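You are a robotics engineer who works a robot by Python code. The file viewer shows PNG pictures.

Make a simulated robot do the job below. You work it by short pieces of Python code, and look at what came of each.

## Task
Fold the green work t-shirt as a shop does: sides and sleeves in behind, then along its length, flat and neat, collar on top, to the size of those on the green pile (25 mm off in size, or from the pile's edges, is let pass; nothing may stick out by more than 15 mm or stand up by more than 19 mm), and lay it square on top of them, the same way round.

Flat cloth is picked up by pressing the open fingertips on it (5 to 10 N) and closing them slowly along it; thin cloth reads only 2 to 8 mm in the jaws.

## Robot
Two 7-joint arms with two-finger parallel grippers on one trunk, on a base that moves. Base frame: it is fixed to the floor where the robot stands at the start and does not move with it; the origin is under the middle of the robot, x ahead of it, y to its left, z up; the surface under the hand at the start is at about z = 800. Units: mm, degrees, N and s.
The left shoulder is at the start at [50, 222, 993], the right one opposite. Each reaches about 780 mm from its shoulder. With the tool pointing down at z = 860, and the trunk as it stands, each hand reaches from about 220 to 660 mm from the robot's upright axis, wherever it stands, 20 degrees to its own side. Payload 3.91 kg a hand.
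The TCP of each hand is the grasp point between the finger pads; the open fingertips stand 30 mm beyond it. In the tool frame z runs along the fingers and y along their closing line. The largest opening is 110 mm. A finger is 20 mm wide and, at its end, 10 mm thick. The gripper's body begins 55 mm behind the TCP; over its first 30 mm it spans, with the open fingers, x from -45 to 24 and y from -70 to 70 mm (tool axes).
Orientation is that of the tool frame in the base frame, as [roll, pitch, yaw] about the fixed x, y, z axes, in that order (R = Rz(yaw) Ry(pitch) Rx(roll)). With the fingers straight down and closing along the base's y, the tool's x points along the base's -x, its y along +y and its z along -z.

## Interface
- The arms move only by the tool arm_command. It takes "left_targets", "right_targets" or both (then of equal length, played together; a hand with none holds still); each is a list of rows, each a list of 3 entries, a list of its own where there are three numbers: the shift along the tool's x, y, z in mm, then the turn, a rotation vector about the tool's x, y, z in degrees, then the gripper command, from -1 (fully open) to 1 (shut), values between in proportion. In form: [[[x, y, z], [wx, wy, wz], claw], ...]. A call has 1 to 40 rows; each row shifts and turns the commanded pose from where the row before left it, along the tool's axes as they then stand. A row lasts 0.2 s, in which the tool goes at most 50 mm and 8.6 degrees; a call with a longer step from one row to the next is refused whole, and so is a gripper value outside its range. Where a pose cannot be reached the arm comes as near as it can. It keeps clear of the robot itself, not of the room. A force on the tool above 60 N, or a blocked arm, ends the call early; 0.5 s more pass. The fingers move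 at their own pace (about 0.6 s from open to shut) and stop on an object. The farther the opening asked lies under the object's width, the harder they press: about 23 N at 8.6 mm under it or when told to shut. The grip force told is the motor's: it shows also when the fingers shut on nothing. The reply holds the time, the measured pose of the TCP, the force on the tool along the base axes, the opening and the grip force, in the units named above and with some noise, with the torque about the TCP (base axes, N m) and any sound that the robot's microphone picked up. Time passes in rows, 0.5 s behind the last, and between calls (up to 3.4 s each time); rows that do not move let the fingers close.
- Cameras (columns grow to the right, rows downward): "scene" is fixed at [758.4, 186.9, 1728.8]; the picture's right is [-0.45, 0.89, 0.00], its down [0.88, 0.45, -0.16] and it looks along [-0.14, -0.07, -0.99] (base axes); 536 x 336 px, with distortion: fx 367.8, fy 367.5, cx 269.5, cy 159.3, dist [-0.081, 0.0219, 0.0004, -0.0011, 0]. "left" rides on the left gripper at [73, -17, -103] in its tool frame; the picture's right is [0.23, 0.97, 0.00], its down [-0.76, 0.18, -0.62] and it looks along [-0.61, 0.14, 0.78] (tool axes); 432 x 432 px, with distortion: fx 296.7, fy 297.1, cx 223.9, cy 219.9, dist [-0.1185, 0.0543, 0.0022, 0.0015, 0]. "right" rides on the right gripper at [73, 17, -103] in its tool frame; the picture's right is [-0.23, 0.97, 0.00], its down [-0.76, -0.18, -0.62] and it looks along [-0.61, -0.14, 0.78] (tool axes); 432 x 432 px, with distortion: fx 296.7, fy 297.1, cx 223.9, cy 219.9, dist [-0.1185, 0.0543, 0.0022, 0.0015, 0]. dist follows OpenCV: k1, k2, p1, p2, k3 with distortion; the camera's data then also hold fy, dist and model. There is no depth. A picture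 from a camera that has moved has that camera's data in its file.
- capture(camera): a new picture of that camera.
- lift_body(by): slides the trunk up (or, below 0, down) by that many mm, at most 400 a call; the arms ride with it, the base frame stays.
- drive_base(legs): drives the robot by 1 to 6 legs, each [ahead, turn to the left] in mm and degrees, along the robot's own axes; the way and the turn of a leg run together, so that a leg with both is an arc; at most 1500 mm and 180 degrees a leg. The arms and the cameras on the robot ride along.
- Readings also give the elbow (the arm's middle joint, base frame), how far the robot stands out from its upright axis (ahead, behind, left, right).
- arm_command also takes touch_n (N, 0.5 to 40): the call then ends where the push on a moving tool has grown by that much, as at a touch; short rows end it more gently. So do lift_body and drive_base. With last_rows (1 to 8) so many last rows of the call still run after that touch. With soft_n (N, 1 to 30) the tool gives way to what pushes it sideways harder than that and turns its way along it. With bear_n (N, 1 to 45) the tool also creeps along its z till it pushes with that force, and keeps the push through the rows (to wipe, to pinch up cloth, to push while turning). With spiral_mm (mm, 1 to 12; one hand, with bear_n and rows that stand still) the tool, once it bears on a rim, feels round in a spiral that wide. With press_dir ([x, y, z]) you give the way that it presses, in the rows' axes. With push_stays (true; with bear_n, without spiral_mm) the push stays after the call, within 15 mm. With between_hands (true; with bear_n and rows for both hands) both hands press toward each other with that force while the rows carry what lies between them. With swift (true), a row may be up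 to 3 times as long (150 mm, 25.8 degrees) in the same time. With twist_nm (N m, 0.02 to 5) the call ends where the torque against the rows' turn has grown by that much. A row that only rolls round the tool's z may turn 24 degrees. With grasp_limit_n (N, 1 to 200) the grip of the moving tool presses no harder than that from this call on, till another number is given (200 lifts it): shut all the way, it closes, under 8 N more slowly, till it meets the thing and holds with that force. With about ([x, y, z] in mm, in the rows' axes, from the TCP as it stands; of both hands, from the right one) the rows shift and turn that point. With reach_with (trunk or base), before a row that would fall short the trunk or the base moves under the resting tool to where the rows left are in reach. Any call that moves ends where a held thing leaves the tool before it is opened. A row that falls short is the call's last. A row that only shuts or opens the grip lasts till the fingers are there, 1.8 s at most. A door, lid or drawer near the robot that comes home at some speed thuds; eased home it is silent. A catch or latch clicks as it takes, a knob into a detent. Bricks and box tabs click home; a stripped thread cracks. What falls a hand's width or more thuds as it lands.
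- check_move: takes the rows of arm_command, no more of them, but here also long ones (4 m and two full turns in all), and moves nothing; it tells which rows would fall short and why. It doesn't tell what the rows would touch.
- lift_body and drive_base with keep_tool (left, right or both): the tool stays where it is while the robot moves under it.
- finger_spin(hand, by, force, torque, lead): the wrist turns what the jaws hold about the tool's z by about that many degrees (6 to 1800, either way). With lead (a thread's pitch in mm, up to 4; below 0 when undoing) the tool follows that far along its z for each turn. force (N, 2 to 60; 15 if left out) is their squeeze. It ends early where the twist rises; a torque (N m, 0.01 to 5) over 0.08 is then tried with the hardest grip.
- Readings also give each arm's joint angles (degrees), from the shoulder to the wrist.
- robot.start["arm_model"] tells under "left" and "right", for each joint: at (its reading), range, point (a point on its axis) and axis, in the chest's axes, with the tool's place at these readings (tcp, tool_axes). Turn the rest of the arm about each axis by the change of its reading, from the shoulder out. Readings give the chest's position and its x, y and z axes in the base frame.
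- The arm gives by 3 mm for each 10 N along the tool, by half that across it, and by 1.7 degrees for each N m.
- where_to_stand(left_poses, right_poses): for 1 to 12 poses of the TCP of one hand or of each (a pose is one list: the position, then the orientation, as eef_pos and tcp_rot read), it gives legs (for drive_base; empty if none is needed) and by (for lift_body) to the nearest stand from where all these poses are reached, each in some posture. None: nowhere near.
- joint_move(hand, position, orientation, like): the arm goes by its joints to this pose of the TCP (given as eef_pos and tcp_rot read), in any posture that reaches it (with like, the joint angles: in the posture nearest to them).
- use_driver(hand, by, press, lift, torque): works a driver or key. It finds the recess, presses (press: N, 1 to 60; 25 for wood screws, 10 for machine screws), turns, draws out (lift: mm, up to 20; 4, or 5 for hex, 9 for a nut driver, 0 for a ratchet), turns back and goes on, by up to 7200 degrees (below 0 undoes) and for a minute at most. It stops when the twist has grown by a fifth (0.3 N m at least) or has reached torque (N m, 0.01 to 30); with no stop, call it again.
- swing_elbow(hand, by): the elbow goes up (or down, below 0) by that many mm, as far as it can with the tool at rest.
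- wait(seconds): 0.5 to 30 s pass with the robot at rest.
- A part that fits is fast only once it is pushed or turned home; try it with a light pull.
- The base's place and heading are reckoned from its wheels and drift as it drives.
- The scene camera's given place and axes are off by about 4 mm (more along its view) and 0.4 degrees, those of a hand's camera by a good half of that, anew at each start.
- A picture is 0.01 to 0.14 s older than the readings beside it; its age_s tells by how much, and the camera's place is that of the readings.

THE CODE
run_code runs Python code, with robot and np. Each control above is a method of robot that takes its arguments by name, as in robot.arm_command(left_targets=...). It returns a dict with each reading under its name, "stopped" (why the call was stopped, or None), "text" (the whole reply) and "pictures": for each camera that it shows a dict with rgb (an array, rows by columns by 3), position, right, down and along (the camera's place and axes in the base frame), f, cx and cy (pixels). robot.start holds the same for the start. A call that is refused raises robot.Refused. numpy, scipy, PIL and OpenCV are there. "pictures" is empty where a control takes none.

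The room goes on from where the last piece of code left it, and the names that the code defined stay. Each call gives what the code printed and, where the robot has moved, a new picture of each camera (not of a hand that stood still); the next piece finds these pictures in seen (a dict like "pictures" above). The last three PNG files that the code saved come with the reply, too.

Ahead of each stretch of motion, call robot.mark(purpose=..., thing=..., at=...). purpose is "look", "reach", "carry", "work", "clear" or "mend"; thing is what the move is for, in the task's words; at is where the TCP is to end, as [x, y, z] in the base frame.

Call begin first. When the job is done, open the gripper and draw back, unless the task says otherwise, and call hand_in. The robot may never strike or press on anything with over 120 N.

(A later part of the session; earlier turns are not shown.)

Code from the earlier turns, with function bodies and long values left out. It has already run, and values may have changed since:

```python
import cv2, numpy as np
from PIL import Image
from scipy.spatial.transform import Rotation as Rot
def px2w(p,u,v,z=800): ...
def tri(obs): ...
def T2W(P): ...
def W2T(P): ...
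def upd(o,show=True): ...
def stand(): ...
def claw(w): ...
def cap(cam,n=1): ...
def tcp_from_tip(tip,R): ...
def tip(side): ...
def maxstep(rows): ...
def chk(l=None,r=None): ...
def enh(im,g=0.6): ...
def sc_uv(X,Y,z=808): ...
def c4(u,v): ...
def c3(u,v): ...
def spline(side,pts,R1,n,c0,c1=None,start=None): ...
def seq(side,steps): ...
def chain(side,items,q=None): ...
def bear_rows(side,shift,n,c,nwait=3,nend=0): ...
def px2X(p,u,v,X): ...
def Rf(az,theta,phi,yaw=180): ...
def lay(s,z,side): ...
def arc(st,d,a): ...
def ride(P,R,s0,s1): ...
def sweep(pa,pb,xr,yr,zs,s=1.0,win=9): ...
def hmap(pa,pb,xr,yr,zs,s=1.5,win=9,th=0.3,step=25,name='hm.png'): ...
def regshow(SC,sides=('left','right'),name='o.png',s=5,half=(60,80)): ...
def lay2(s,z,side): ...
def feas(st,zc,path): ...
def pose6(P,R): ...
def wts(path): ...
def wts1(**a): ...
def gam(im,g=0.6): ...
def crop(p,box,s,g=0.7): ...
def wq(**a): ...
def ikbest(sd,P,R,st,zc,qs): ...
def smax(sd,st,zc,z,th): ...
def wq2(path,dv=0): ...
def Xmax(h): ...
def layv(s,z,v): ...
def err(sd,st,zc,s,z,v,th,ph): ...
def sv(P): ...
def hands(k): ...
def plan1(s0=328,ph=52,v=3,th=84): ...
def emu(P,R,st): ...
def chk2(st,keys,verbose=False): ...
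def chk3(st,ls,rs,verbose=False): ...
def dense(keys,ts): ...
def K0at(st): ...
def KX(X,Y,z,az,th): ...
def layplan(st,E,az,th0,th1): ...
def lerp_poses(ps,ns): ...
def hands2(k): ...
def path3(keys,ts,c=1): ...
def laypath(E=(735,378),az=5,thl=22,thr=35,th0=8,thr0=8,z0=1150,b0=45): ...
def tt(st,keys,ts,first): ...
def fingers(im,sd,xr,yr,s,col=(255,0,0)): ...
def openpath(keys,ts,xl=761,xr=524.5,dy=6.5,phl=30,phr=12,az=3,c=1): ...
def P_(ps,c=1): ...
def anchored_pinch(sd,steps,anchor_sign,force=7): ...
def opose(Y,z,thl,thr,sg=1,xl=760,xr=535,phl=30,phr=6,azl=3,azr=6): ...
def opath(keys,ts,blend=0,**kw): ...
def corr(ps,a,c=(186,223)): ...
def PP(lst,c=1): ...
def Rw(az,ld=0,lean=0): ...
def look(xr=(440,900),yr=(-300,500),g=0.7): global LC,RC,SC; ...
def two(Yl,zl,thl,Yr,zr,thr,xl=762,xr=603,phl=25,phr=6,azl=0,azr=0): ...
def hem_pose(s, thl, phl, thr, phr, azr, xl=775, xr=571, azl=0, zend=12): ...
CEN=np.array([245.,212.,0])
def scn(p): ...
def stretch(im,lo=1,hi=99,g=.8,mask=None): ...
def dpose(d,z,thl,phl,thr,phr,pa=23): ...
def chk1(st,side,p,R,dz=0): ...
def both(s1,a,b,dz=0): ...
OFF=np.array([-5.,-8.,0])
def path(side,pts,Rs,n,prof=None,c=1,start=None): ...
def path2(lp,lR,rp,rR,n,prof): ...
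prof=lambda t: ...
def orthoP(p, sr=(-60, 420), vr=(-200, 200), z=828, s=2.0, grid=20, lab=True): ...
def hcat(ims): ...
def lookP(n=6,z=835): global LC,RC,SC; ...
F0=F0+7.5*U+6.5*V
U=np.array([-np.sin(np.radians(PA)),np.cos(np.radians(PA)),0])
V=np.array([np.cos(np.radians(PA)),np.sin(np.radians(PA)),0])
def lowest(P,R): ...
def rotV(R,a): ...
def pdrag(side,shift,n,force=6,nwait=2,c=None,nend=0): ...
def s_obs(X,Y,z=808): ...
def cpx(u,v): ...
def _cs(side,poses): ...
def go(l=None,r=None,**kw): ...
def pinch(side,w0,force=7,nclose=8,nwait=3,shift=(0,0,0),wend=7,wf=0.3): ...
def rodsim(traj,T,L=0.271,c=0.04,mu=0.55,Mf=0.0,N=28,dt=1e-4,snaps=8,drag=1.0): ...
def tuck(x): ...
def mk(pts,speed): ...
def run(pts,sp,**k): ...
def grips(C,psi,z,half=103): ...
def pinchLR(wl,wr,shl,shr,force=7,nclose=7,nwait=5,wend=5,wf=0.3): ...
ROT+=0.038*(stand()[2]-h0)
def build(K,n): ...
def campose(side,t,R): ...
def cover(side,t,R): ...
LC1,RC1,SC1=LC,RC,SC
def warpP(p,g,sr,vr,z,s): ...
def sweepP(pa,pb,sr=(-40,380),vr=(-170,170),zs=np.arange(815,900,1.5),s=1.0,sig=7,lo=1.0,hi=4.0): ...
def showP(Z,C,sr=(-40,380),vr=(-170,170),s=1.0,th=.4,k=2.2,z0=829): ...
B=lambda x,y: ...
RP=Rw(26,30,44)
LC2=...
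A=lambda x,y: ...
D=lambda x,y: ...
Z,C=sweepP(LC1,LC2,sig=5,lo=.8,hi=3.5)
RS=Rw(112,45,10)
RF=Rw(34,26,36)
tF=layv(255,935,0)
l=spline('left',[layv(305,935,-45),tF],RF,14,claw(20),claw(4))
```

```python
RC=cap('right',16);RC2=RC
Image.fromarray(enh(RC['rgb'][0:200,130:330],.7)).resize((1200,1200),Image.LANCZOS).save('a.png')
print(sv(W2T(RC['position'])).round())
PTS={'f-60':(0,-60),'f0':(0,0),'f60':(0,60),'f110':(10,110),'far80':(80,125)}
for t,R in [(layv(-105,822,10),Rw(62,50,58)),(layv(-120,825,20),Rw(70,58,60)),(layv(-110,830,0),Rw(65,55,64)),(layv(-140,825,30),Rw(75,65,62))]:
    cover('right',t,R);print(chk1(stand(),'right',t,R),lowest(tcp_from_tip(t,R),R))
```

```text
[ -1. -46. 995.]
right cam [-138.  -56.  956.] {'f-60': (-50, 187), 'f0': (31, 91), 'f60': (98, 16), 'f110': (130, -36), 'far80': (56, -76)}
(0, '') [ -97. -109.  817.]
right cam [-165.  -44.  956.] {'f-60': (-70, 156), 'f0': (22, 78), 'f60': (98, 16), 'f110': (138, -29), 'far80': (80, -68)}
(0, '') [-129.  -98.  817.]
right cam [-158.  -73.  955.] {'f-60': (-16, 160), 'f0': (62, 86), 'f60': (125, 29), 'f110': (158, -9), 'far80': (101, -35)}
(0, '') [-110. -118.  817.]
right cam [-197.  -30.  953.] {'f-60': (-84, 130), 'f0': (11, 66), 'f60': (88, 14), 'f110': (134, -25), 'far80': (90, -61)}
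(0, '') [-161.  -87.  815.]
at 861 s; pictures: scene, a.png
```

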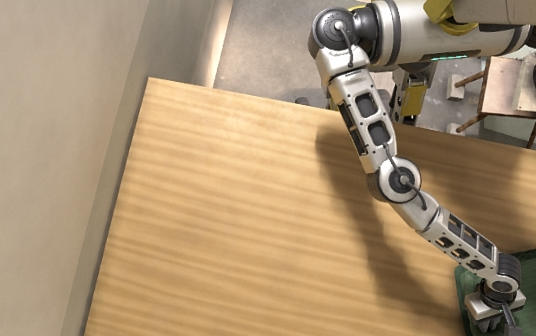

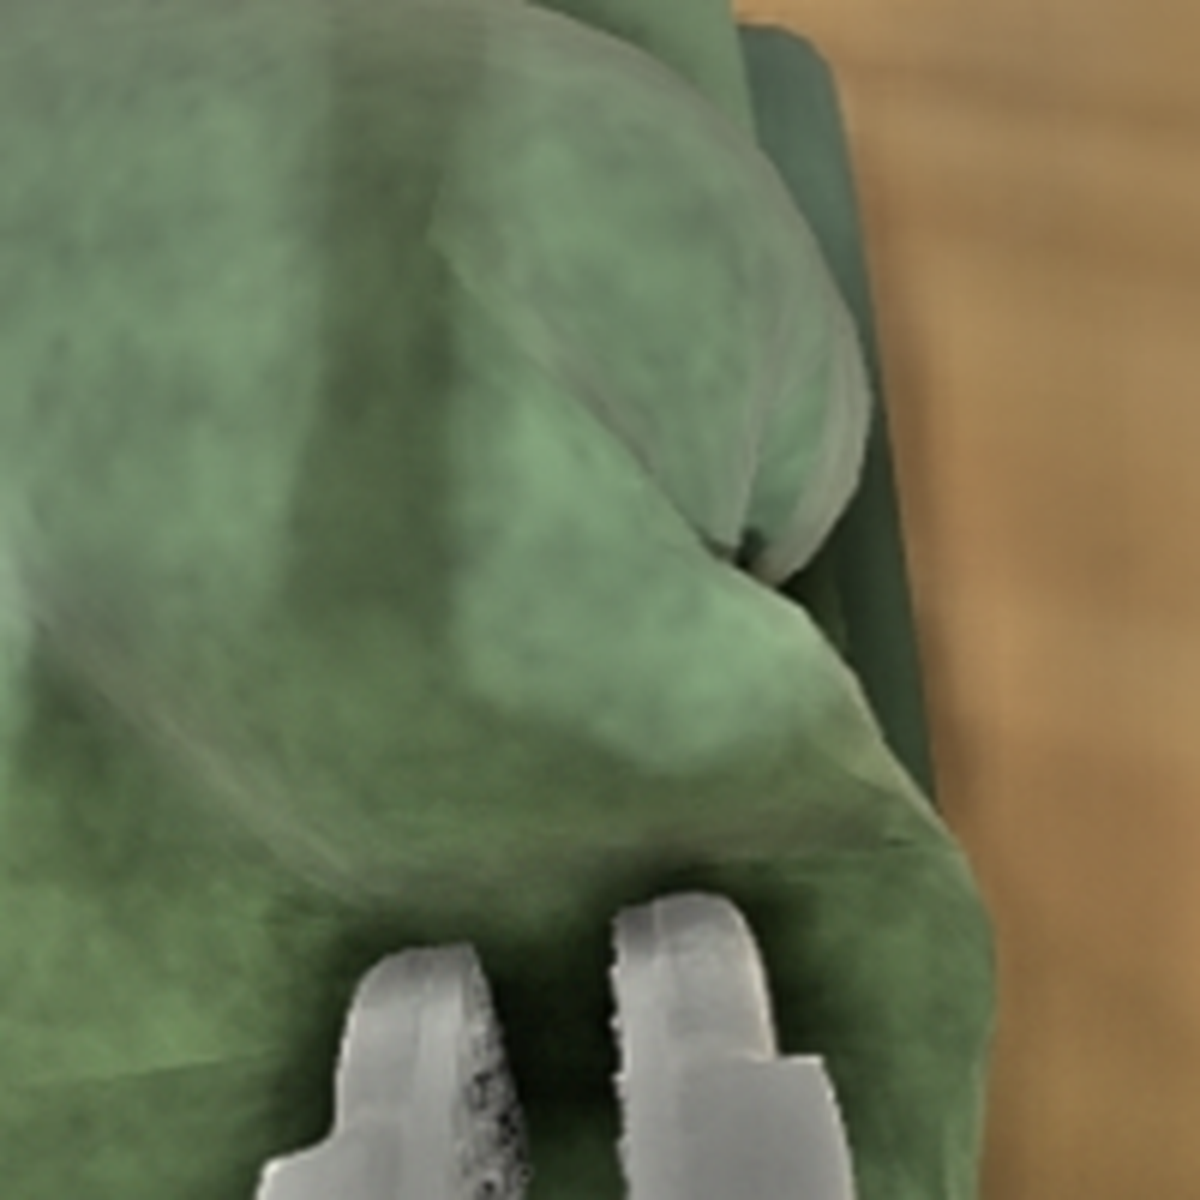

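```python
for t,R in [(layv(-100,850,20),Rw(85,75,72)),(layv(-90,860,30),Rw(90,80,76)),(layv(-80,855,30),Rw(80,72,74)),(layv(-70,870,20),Rw(85,80,78)),(layv(-100,865,40),Rw(95,85,78))]:
    cover('right',t,R);print(chk1(stand(),'right',t,R),lowest(tcp_from_tip(t,R),R),(t-R[:,2]*165).round())
```

```text
right cam [-183.  -42.  962.] {'f-60': (24, 156), 'f0': (108, 111), 'f60': (180, 76), 'f110': (224, 48), 'far80': (189, 19)}
(0, '') [-138.  -89.  823.] [959. 262. 901.]
right cam [-184.  -29.  964.] {'f-60': (32, 173), 'f0': (117, 135), 'f60': (191, 104), 'f110': (237, 78), 'far80': (207, 48)}
(17.0, 'joint 4 at its end (1 is at ') [-136.  -74.  826.] [977. 270. 900.]
right cam [-164.  -37.  963.] {'f-60': (22, 202), 'f0': (108, 148), 'f60': (180, 105), 'f110': (222, 72), 'far80': (183, 44)}
(0, '') [-110.  -81.  826.] [952. 286. 900.]
right cam [-171.  -36.  970.] {'f-60': (70, 208), 'f0': (149, 164), 'f60': (219, 126), 'f110': (261, 97), 'far80': (227, 68)}
(6.0, 'the arm is stretched') [-111.  -87.  838.] [960. 283. 904.]
right cam [-202.  -12.  965.] {'f-60': (31, 167), 'f0': (112, 136), 'f60': (186, 110), 'f110': (234, 88), 'far80': (212, 58)}
(36.0, 'the arm is stretched') [-154.  -59.  827.] [1004.  261.  899.]
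at 861 s; pictures: scene
```

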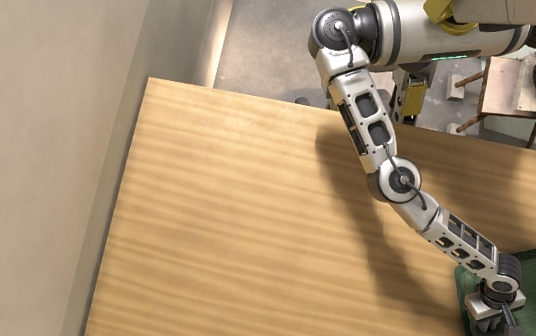

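```python
tV=layv(-100,853,18);RV=Rw(84,75,71)
r=seq('right',[(layv(18,895,-14),RP,3,11)])
r+=spline('right',[layv(-45,900,-5),tV],RV,12,claw(11),claw(11),start=(layv(18,895,-14),RP))
print([tuple(lowest(p,R)) for p,R,c in r[2::2]])
if chk(None,r):
    robot.mark(purpose='look',thing='fold of the t-shirt',at=T2W(tcp_from_tip(tV,RV)).tolist())
    o=go(None,r);RC=cap('right',12);RC3=RC;SC=cap('scene',8);LC=cap('left',8)
    Image.fromarray(enh(RC['rgb'][0:280,0:380],.7)).resize((1520,1120),Image.LANCZOS).save('a.png')
    Image.fromarray(hcat([gam(orthoP(scn(SC),sr=(-80,240),vr=(-200,100),z=850,s=2.6),.6),gam(orthoP(LC,sr=(-80,400),vr=(-200,200),z=855,s=1.95),.7)])).save('b.png')
```

```text
[(np.float64(-59.0), np.float64(-101.0), np.float64(922.0)), (np.float64(-87.0), np.float64(-91.0), np.float64(919.0)), (np.float64(-123.0), np.float64(-75.0), np.float64(915.0)), (np.float64(-158.0), np.float64(-53.0), np.float64(904.0)), (np.float64(-78.0), np.float64(-115.0), np.float64(879.0)), (np.float64(-113.0), np.float64(-103.0), np.float64(851.0)), (np.float64(-138.0), np.float64(-92.0), np.float64(828.0))]
R (np.float64(15.6), np.float64(5.9))
every row is in reach
stopped: None t 864.2
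  left [822.9 723.4 958.6] F [ 1.6  1.6 -0.4] w 4.7 gf 0.1 elb [ 435.  696. 1089.] q [  94.   44.  -89.   70.   70.  -65. -134.]
  right [989.7 385.5 860.3] F [-5.   0.1 -0.2] w 10.5 gf 0.0 elb [689.  84. 973.] q [ 68.   8. -54.  24. -58.  45. -90.]
  stand [297.6 216.6  18.3] chest [226.0, 291.7, 1073.3]
at 864 s; pictures: scene, right, a.png, b.png
```

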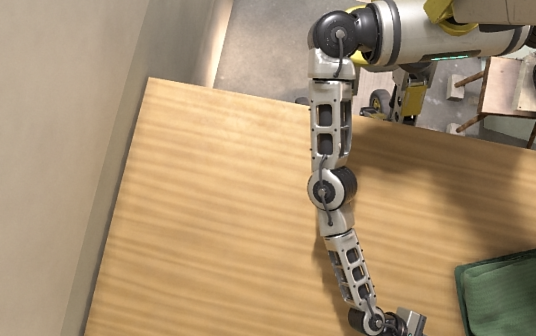

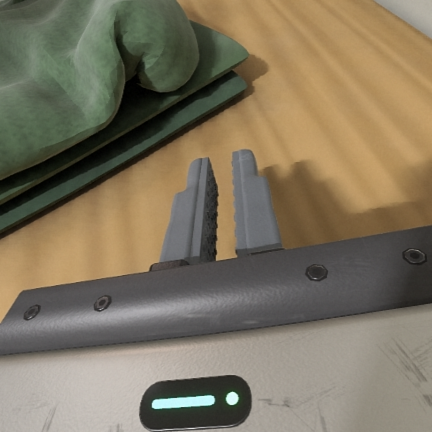

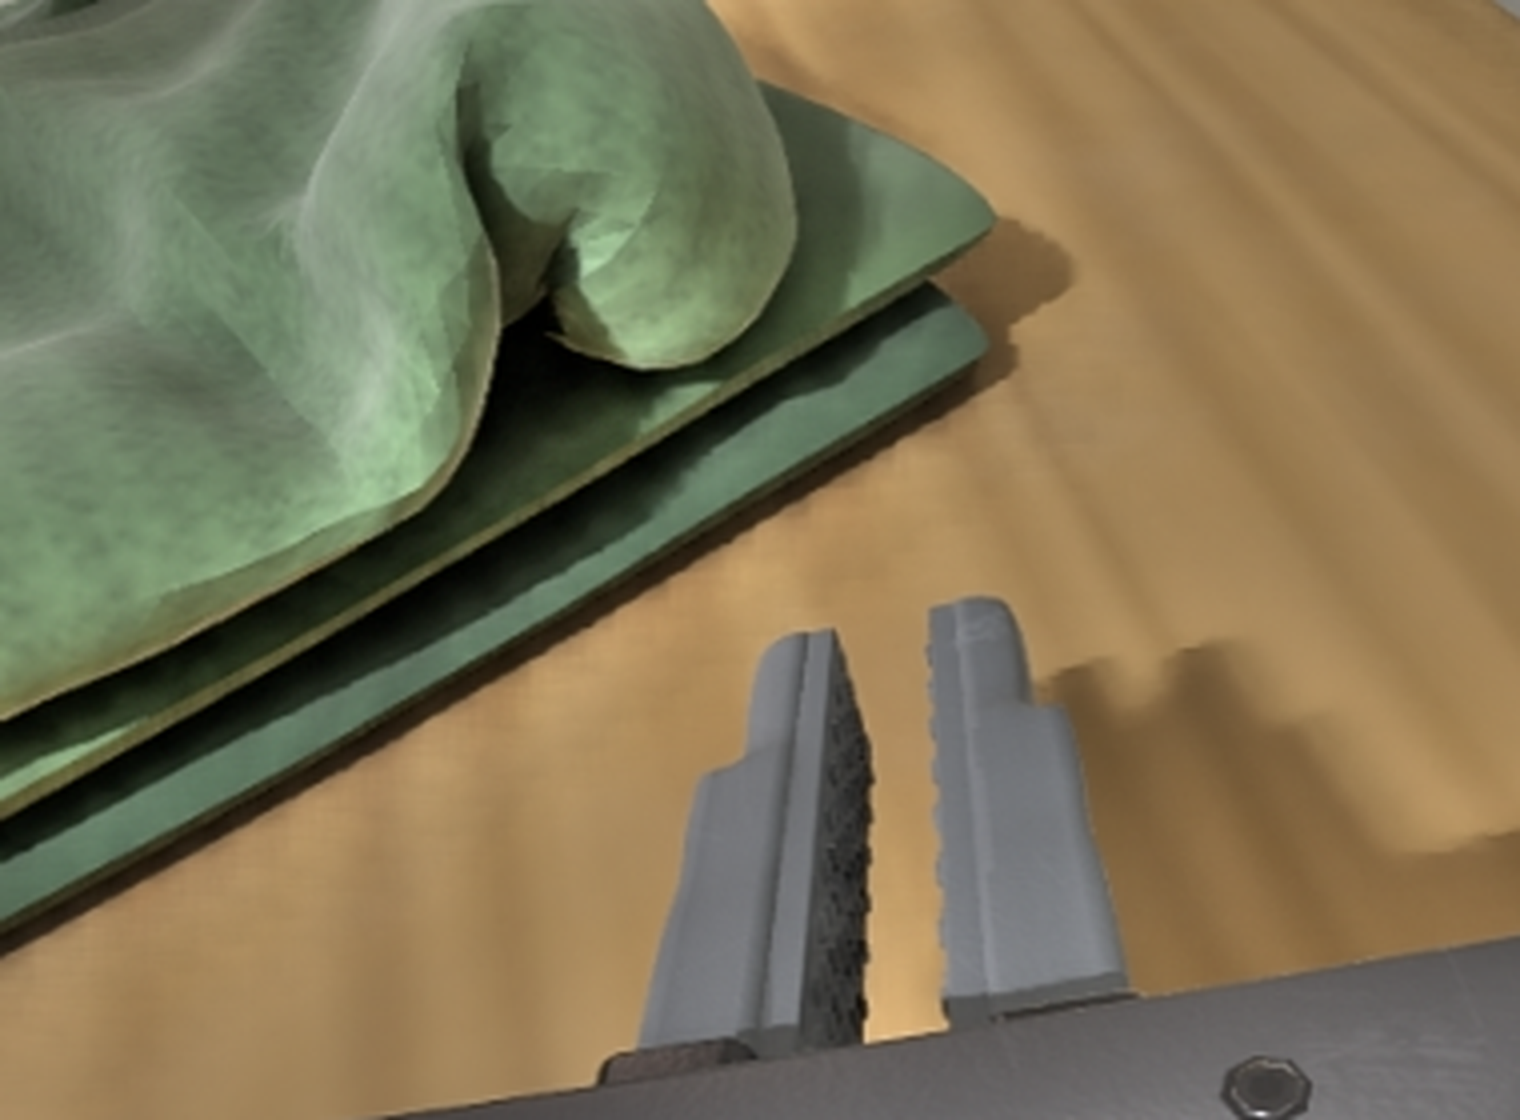

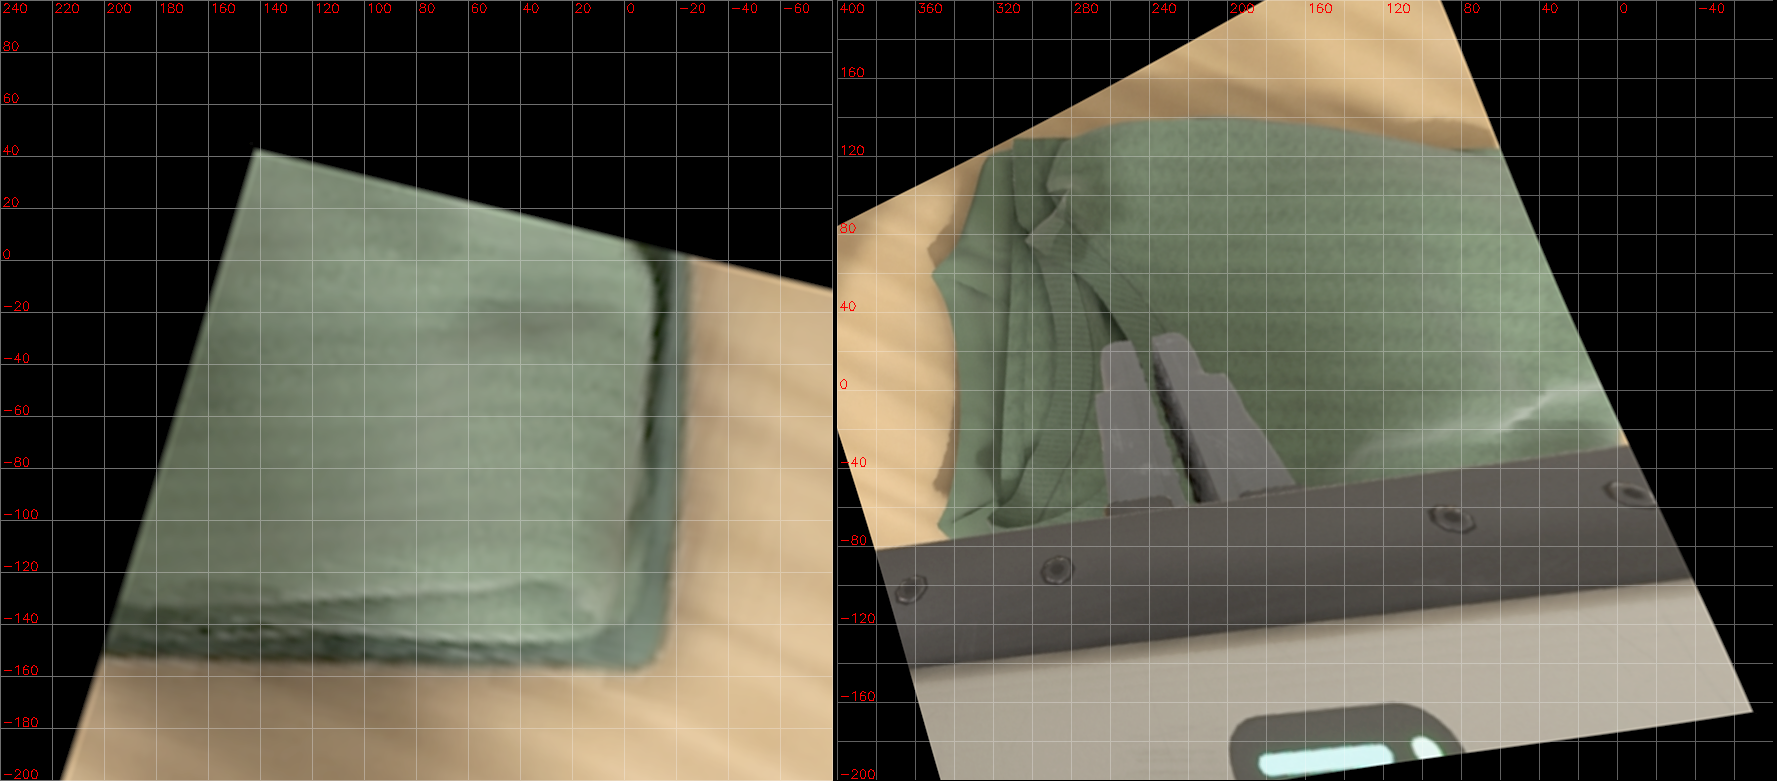

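```python
E=lambda x,y:(RC3,x/4-.5,y/4-.5);G=lambda x,y:(RC2,130+x/6-.5,y/6-.5)
print('cam',sv(W2T(RC3['position'])).round())
for nm,(x,y),zz in [('lobe bottom',(660,368),(829,835)),('corner tip',(548,335),(829,835)),('lobe right',(795,225),(840,855)),('left foot',(420,505),(829,835)),('left wall',(498,300),(845,860)),('arch top',(465,70),(870,890)),('cavity apex',(548,285),(835,850)),('pile corner',(995,218),(825,829)),('pile edge',(400,580),(825,829)),('low corner',(985,345),(805,812))]:
    print(nm,[tuple(sv(W2T(px2w(*E(x,y),z))).round().astype(int).tolist()) for z in zz])
for nm,o in {'pucker':[E(578,213),G(742,545)],'low corner':[E(985,345),G(818,48)],'crease top':[E(475,35),G(437,235)]}.items():
    P,e=tri(o);print(nm,sv(W2T(P)).round(),np.round(e,1))
S0=stand()
for s,v,z in [(15,35,845),(20,45,890),(15,70,900),(10,95,890)]:
    print(s,v,z,[chk1(S0,'right',layv(s,z,v),Rw(az,ld,le))[0] for az,ld,le in [(40,40,62),(50,50,62),(60,60,62),(70,70,62),(50,50,75),(70,70,75)]])
```

```text
cam [-181.  -42.  965.]
lobe bottom [(15, 50, 829), (6, 45, 835)]
corner tip [(43, 40, 829), (33, 36, 835)]
lobe right [(20, 90, 840), (-4, 74, 855)]
left foot [(13, -5, 829), (5, -7, 835)]
left wall [(35, 30, 845), (8, 21, 860)]
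arch top [(72, 52, 870), (19, 32, 890)]
cavity apex [(50, 46, 835), (23, 36, 850)]
pile corner [(13, 139, 825), (7, 133, 829)]
pile edge [(3, -17, 825), (-3, -17, 829)]
low corner [(0, 124, 805), (-8, 116, 812)]
pucker [  5.  32. 867.] [5.6 5.6]
low corner [ -8. 116. 812.] [0.2 0.2]
crease top [ 21.  37. 894.] [0.7 0.7]
15 35 845 [0, 0, 0, 33.0, 0, 29.0]
20 45 890 [0, 0, 0, 43.0, 0, 27.0]
15 70 900 [6.0, 15.0, 50.0, 98.0, 0, 96.0]
10 95 890 [47.0, 71.0, 104.0, 123.0, 57.0, 117.0]
at 864 s; pictures: scene
```

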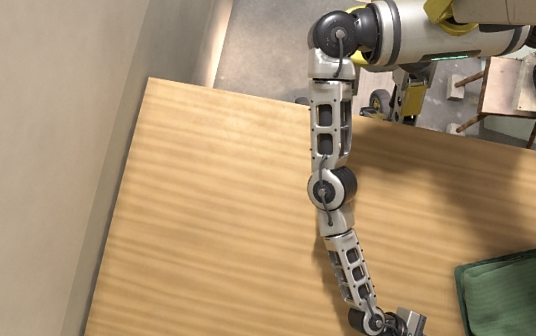

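```python
S0=stand();S1=arc(arc(S0,0,-11),50,-7.3);print(np.round(S1,1),Xmax(0),Xmax(7.3),ROT,CEN,OFF)
for s,v,z in [(-30,-3,842),(28,25,841),(30,90,858),(25,135,856)]:
    print(s,v,z,[chk1(S1,'left',layv(s,z,v),Rw(az,ld,le))[0] for az,ld,le in [(70,70,58),(80,80,58),(88,88,58),(88,88,64),(97,97,60)]])
for s,v in [(20,115),(170,120),(330,115),(330,-120),(20,-120)]:
    print(s,v,[chk1(S1,'left',layv(s,848,v),Rw(az,ld,le))[0] for az,ld,le in [(24,24,0),(24,24,20),(24,24,40),(113,24,15)]])
for s,v in [(25,-110),(25,-40),(100,-100)]:
    print('R',s,v,[chk1(S1,'right',layv(s,848,v),Rw(az,ld,le))[0] for az,ld,le in [(30,40,25),(35,45,45),(40,50,55)]])
```

```text
[347.5 219.7   0. ] 360.0 339.8205786495443 1.1348 [245. 212.   0.] [-5. -8.  0.]
-30 -3 842 [0, 0, 0, 0, 14.0]
28 25 841 [0, 0, 0, 0, 5.0]
30 90 858 [0, 0, 12.0, 13.0, 22.0]
25 135 856 [8.0, 21.0, 30.0, 30.0, 38.0]
20 115 [37.0, 0, 0, 7.0]
170 120 [61.0, 0, 0, 0]
330 115 [128.0, 42.0, 0, 21.0]
330 -120 [0, 0, 0, 0]
20 -120 [0, 0, 0, 0]
R 25 -110 [12.0, 0, 0]
R 25 -40 [71.0, 0, 0]
R 100 -100 [83.0, 23.0, 0]
at 864 s; pictures: scene
```

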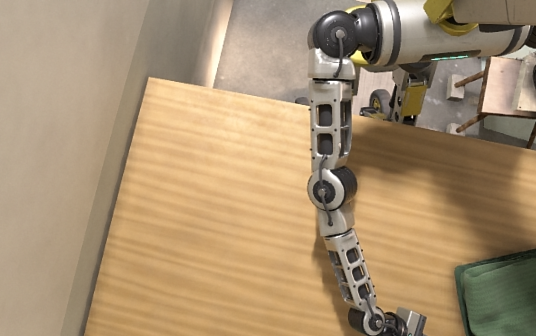

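```python
tW=np.array([715,330,965.]);RW=Rw(45,45,35)
r=spline('right',[np.array([900,365,925.]),tW],RW,11,claw(11),claw(11))
if chk(None,r):
    robot.mark(purpose='reach',thing='tucked corner of the t-shirt',at=T2W(layv(-40,880,-5)).tolist())
    o=go(None,r)
    h0=stand()[2]
    o=upd(robot.drive_base(legs=[[0,-11],[55,-7.3]]));print(o['text'][:300])
    ROT_old=ROT;ROT+=0.038*(stand()[2]-h0);print(ROT)
    F0_old,U_old,V_old=F0.copy(),U.copy(),V.copy()
    Mr=Rot.from_euler('z',ROT-ROT_old,degrees=True).as_matrix();F0=CEN+Mr@(F0-CEN);U=Mr@U;V=Mr@V;print(F0,U,V)
    SC=cap('scene',8);regshow(SC,sides=('right',),name='c.png');LC=cap('left',8);RC=cap('right',4)
    Image.fromarray(np.hstack([gam(LC['rgb'],.7),gam(RC['rgb'],.6)])).resize((1728,864),Image.LANCZOS).save('b.png')
    Image.fromarray(hcat([gam(orthoP(scn(SC),sr=(-80,240),vr=(-200,100),z=829,s=2.6),.6),gam(orthoP(LC,sr=(-100,240),vr=(-100,200),z=829,s=2.6),.7)])).save('a.png')
    print(sv(tip('left')).round())
```

```text
R (np.float64(35.1), np.float64(5.48))
every row is in reach
stopped: None t 866.8
  left [822.9 723.4 958.7] F [ 2.   1.6 -0.7] w 4.7 gf 0.1 elb [ 435.  696. 1089.] q [  94.   44.  -89.   70.   70.  -65. -134.]
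  right [703.  317.2 990.5] F [-2.7  1.6 -0.1] w 10.5 gf 0.0 elb [ 699.  -38. 1140.] q [ 105.   33.  -90.  123. -107.   76.   68.]
  stand [297.6 216.6  18.3] chest [226.1, 291.7, 1073.4]
stopped: None t 868.8
  left [1013.7  528.9  958.6] F [2.8 0.1 0. ] w 4.7 gf 0.1 elb [ 639.  628. 1089.] q [  94.   43.  -89.   69.   70.  -65. -134.]
  right [768.4 183.8 990.5] F [-2.8  0.9  1.8] w 10.5 gf 0.1 elb [ 649. -151. 1140.] q [ 105.   33.  -90.  123. -107.   76.   68.]
  stand [353.2 220.3  -0.9] chest [277.4, 310.0, 1073.1]
time_s: 868.8
left_eef_pos: [825.9, 790.7, 958.6]
left_tcp_rot: [174.2, -35.3, 32.9]
left_wrist_force: [2.7, 0.9, 0.0]
left_moment: [0.02, 0.27, 0.07]
left_width: 4.7
left_finger_force: 0.1
left_joint angles: [93.9, 43.4, -88.7, 69.4, 70.4, -65.2, -134.4]
left_elbow: [438.0, 781.0, 1089.0]
right_eef
0.4052000000000001
[944.63108299 488.55715366   0.        ] [-0.39186187  0.92002406  0.        ] [0.92002406 0.39186187 0.        ]
[  5.  96. 934.]
at 869 s; pictures: scene, right, left, c.png, b.png, a.png
```

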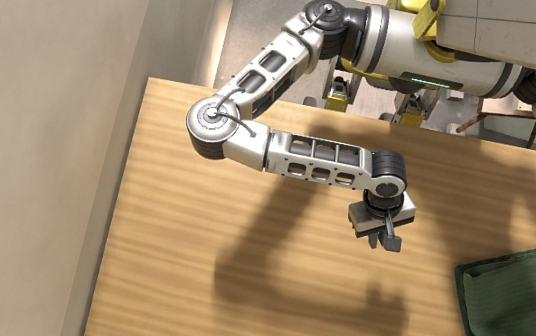

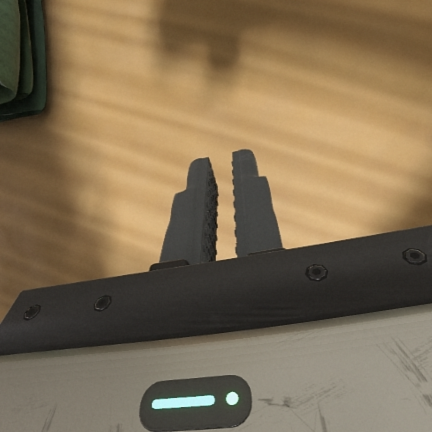

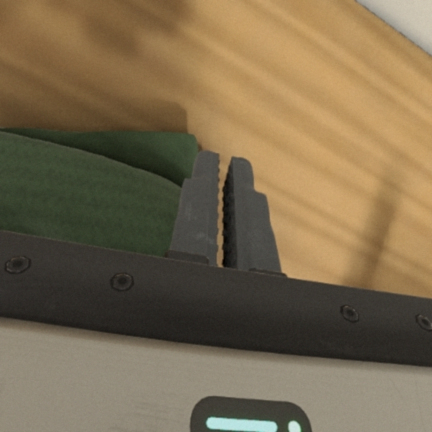

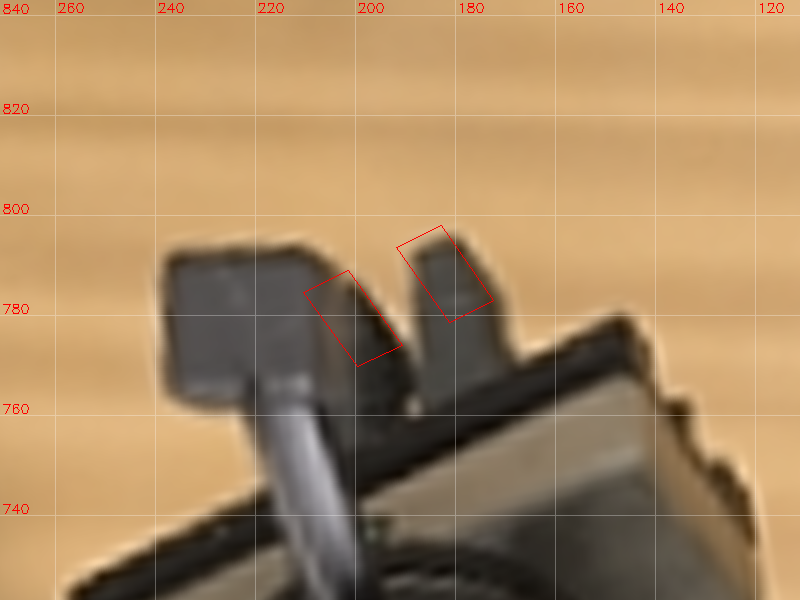

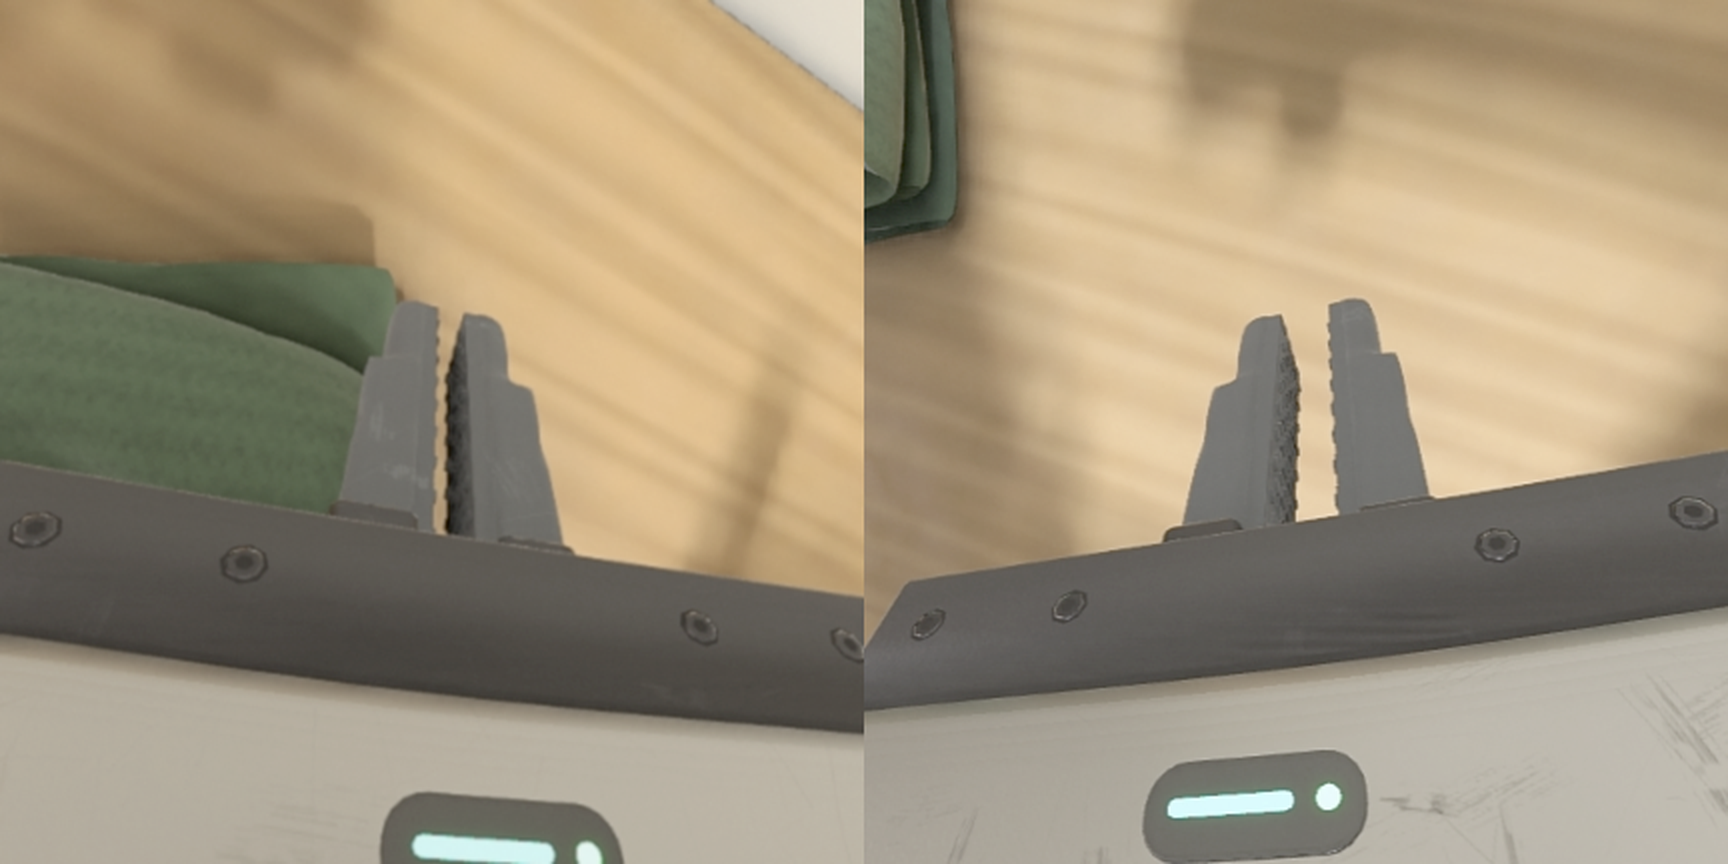

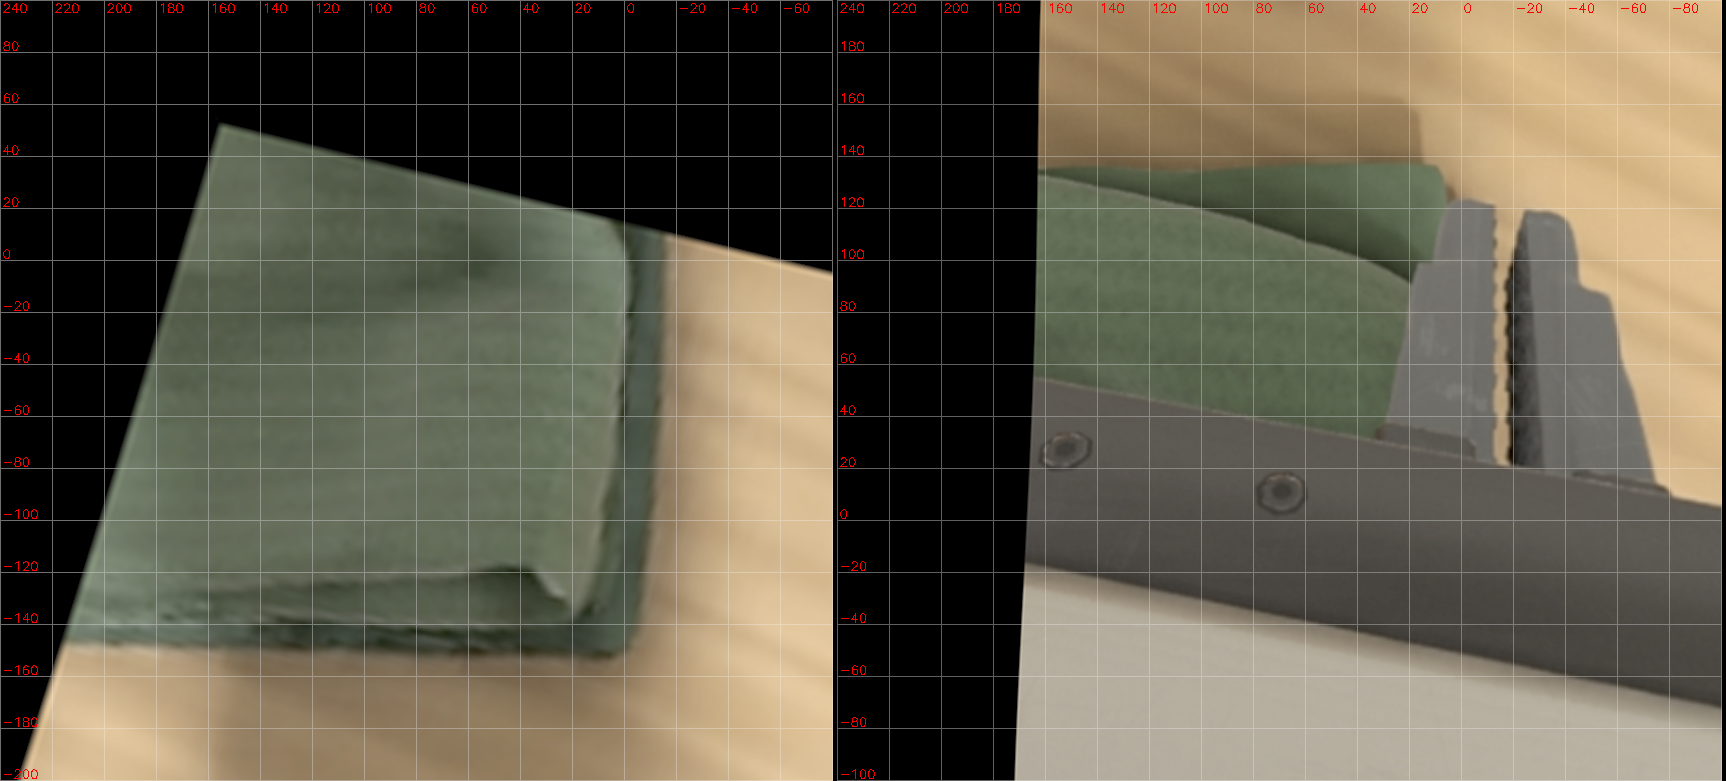

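```python
def corners(P,R): return np.array([sv(P+R@np.array([x,y,z])) for x in(-45,24) for y in(-70,-35,0,35,70) for z in(-55,-85)])
def over(P,R,s0=-20):
    c=corners(P,R);m=(c[:,0]>s0)&(c[:,0]<360)&(abs(c[:,1])<155)
    return (round(c[m,2].min()) if m.any() else None,round(c[:,2].min()))
RH=Rw(87,87,60);tH=layv(-32,846,-2)
l=spline('left',[layv(-38,915,45),tH],RH,13,claw(4),claw(0.3))
print([over(p,R) for p,R,c in l])
if chk(l):
    o=go(l);LC=cap('left',10);LC5=LC
    Image.fromarray(enh(LC['rgb'][0:280,0:400],.7)).resize((1600,1120),Image.LANCZOS).save('a.png')
    print(sv(tip('left')).round(1),sv(W2T(LC['position'])).round())
```

```text
[(970, 970), (968, 968), (965, 965), (960, 960), (953, 951), (944, 940), (983, 927), (972, 913), (None, 898), (None, 884), (None, 870), (None, 859), (None, 850)]
L (np.float64(15.1), np.float64(7.21))
every row is in reach
stopped: None t 872.5
  left [952.9 431.9 862.3] F [ 2.  -2.4 -1.1] w 0.0 gf 18.4 elb [ 697.  403. 1022.] q [  81.   -3. -101.   29.   43. -108.  -62.]
  right [768.5 183.9 990.7] F [-2.7  1.1  2.4] w 10.5 gf 0.0 elb [ 650. -151. 1140.] q [ 105.   33.  -90.  123. -107.   76.   68.]
  stand [353.5 220.3  -0.9] chest [277.4, 310.1, 1073.1]
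[-32.1  -3.2 847.3] [-95. -53. 978.]
at 873 s; pictures: scene, left, a.png
```

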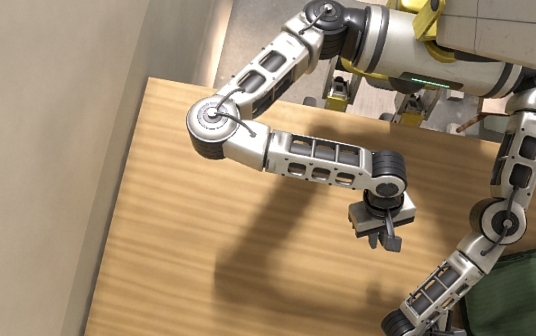

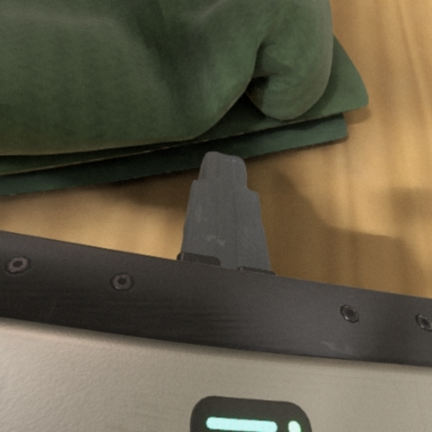

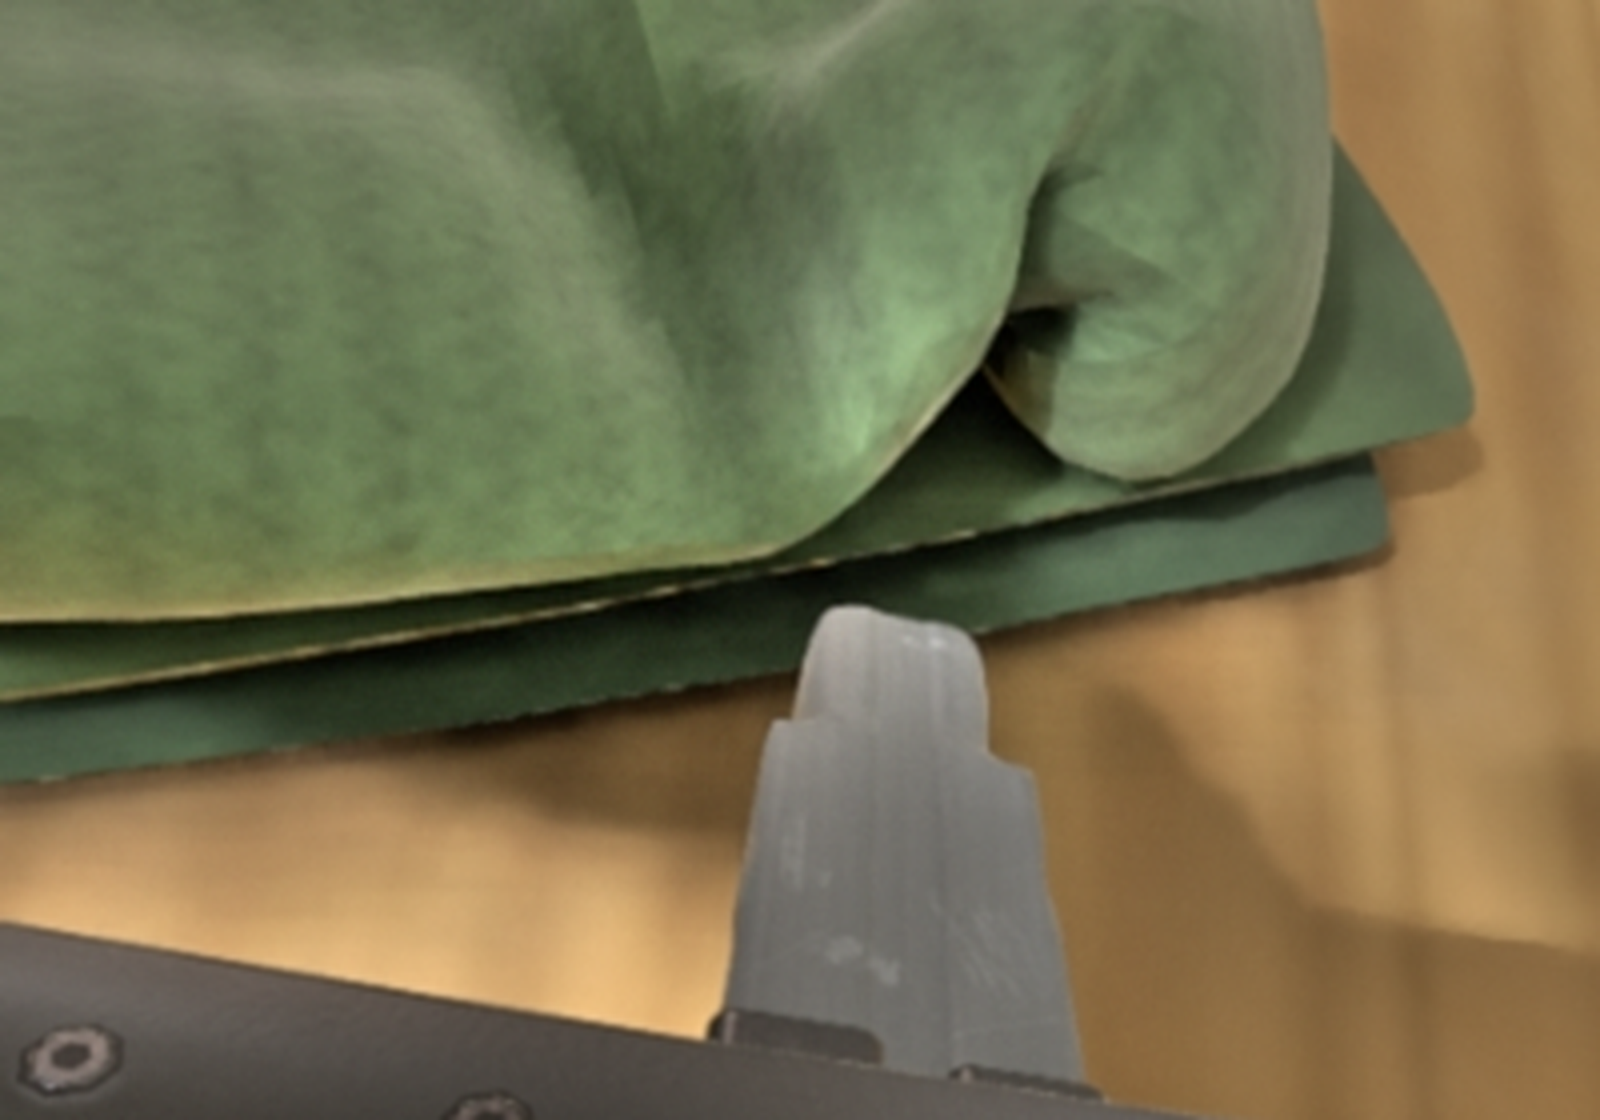

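```python
def old2new(p):
    q=dict(p);q['position']=T2W(CEN+Mr@(W2T(p['position'])-CEN))
    for k in('right','down','along'): q[k]=Mr@np.array(p[k])
    return q
RC3n=old2new(RC3);E=lambda x,y:(RC3n,x/4-.5,y/4-.5);H=lambda x,y:(LC5,x/4-.5,y/4-.5)
for nm,o in {'pile corner':[E(993,222),H(1470,418)],'low corner':[E(985,348),H(1388,540)],'pucker':[E(578,213),H(1108,295)],'crease top':[E(475,35),H(1140,15)],'foot':[E(420,505),H(790,545)],'lobe bottom':[E(680,367),H(1150,478)]}.items():
    P,e=tri(o);print(nm,sv(W2T(P)).round(),np.round(e,1))
for nm,(x,y),zz in [('lobe bottom',(1140,480),(829,835)),('lobe left',(985,365),(832,840)),('wall',(900,455),(840,850)),('wall2',(1000,320),(850,865)),('foot',(780,550),(829,835)),('pile edge',(800,570),(823,829))]:
    print(nm,[tuple(sv(W2T(px2w(*H(x,y),z))).round().astype(int).tolist()) for z in zz])
```

```text
pile corner [ 13. 139. 825.] [0.9 0.9]
low corner [ -0. 124. 805.] [1.1 1.1]
pucker [ 14.  41. 864.] [0.2 0.2]
crease top [ 34.  42. 890.] [2. 2.]
foot [ -2.  -8. 840.] [0.3 0.3]
lobe bottom [ -3.  47. 842.] [2.9 2.9]
lobe bottom [(7, 59, 829), (3, 54, 835)]
lobe left [(32, 38, 832), (25, 33, 840)]
wall [(10, 13, 840), (3, 9, 850)]
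wall2 [(25, 33, 850), (11, 23, 865)]
foot [(5, -6, 829), (1, -8, 835)]
pile edge [(4, -2, 823), (1, -4, 829)]
at 873 s; pictures: none, as the robot has not moved
```

```python
l=seq('left',[(layv(-12,839,13),RH,2,0),(layv(22,838,29),RH,4,0),(layv(30,843,55),Rw(85,85,60),4,0),(layv(32,853,80),Rw(81,81,60),3,0),(layv(30,859,100),Rw(77,77,60),3,0)])
print([over(p,R,-8) for p,R,c in l])
if chk(l):
    robot.mark(purpose='mend',thing='tucked corner of the t-shirt',at=T2W(tcp_from_tip(layv(30,859,100),Rw(77,77,60))).tolist())
    o=go(l);LC=cap('left',8);LC6=LC;SC=cap('scene',6);RC=cap('right',3)
    Image.fromarray(enh(LC['rgb'][0:280,0:400],.7)).resize((1600,1120),Image.LANCZOS).save('a.png')
    print(sv(tip('left')).round(1),sv(W2T(LC['position'])).round())
```

```text
[(None, 847), (None, 843), (None, 842), (None, 842), (None, 842), (901, 842), (903, 843), (904, 844), (905, 845), (906, 847), (910, 850), (913, 853), (916, 857), (918, 859), (920, 861), (863, 863)]
L (np.float64(13.5), np.float64(1.33))
left hand would fall short: row 16 (row 16: the arm is stretched; short by 8.0 mm and 1.0 degrees; the last pose is in reach with the trunk moved by -50.0 mm; with reach_with the robot looks for a place from which the rows are in reach)
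at 873 s; pictures: scene
```

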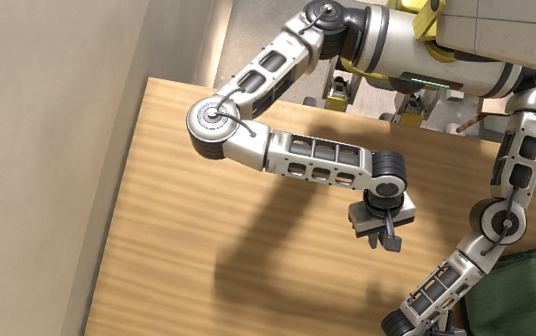

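```python
RE=Rw(69,69,58)
l=seq('left',[(layv(-12,839,13),RH,2,0),(layv(22,838,29),RH,4,0),(layv(30,843,55),Rw(83,83,60),4,0),(layv(31,854,80),Rw(76,76,59),3,0),(layv(29,862,100),RE,3,0)])
print([over(p,R,-8) for p,R,c in l])
if chk(l):
    robot.mark(purpose='mend',thing='tucked corner of the t-shirt',at=T2W(tcp_from_tip(layv(29,862,100),RE)).tolist())
    o=go(l);LC=cap('left',8);LC6=LC;SC=cap('scene',6);RC=cap('right',3)
    Image.fromarray(enh(LC['rgb'][0:280,0:400],.7)).resize((1600,1120),Image.LANCZOS).save('a.png')
    print(sv(tip('left')).round(1),sv(W2T(LC['position'])).round())
```

```text
[(None, 847), (None, 843), (None, 842), (None, 842), (None, 842), (901, 842), (903, 843), (904, 844), (905, 845), (906, 847), (910, 851), (914, 855), (859, 859), (862, 862), (866, 866), (869, 869)]
L (np.float64(13.5), np.float64(2.36))
every row is in reach
stopped: None t 876.3
  left [1016.8  530.8  877.7] F [ 0.2 -0.9  0.1] w 0.0 gf 17.9 elb [ 699.  489. 1043.] q [  85.   14. -104.   40.   41.  -88.  -75.]
  right [768.6 183.8 990.7] F [-1.2  1.4  2.1] w 10.5 gf 0.0 elb [ 650. -151. 1141.] q [ 105.   33.  -90.  123. -107.   76.   68.]
  stand [353.5 220.3  -0.9] chest [277.5, 310.1, 1073.8]
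[ 28.9 100.7 861.9] [-13.  36. 995.]
at 876 s; pictures: scene, left, a.png
```

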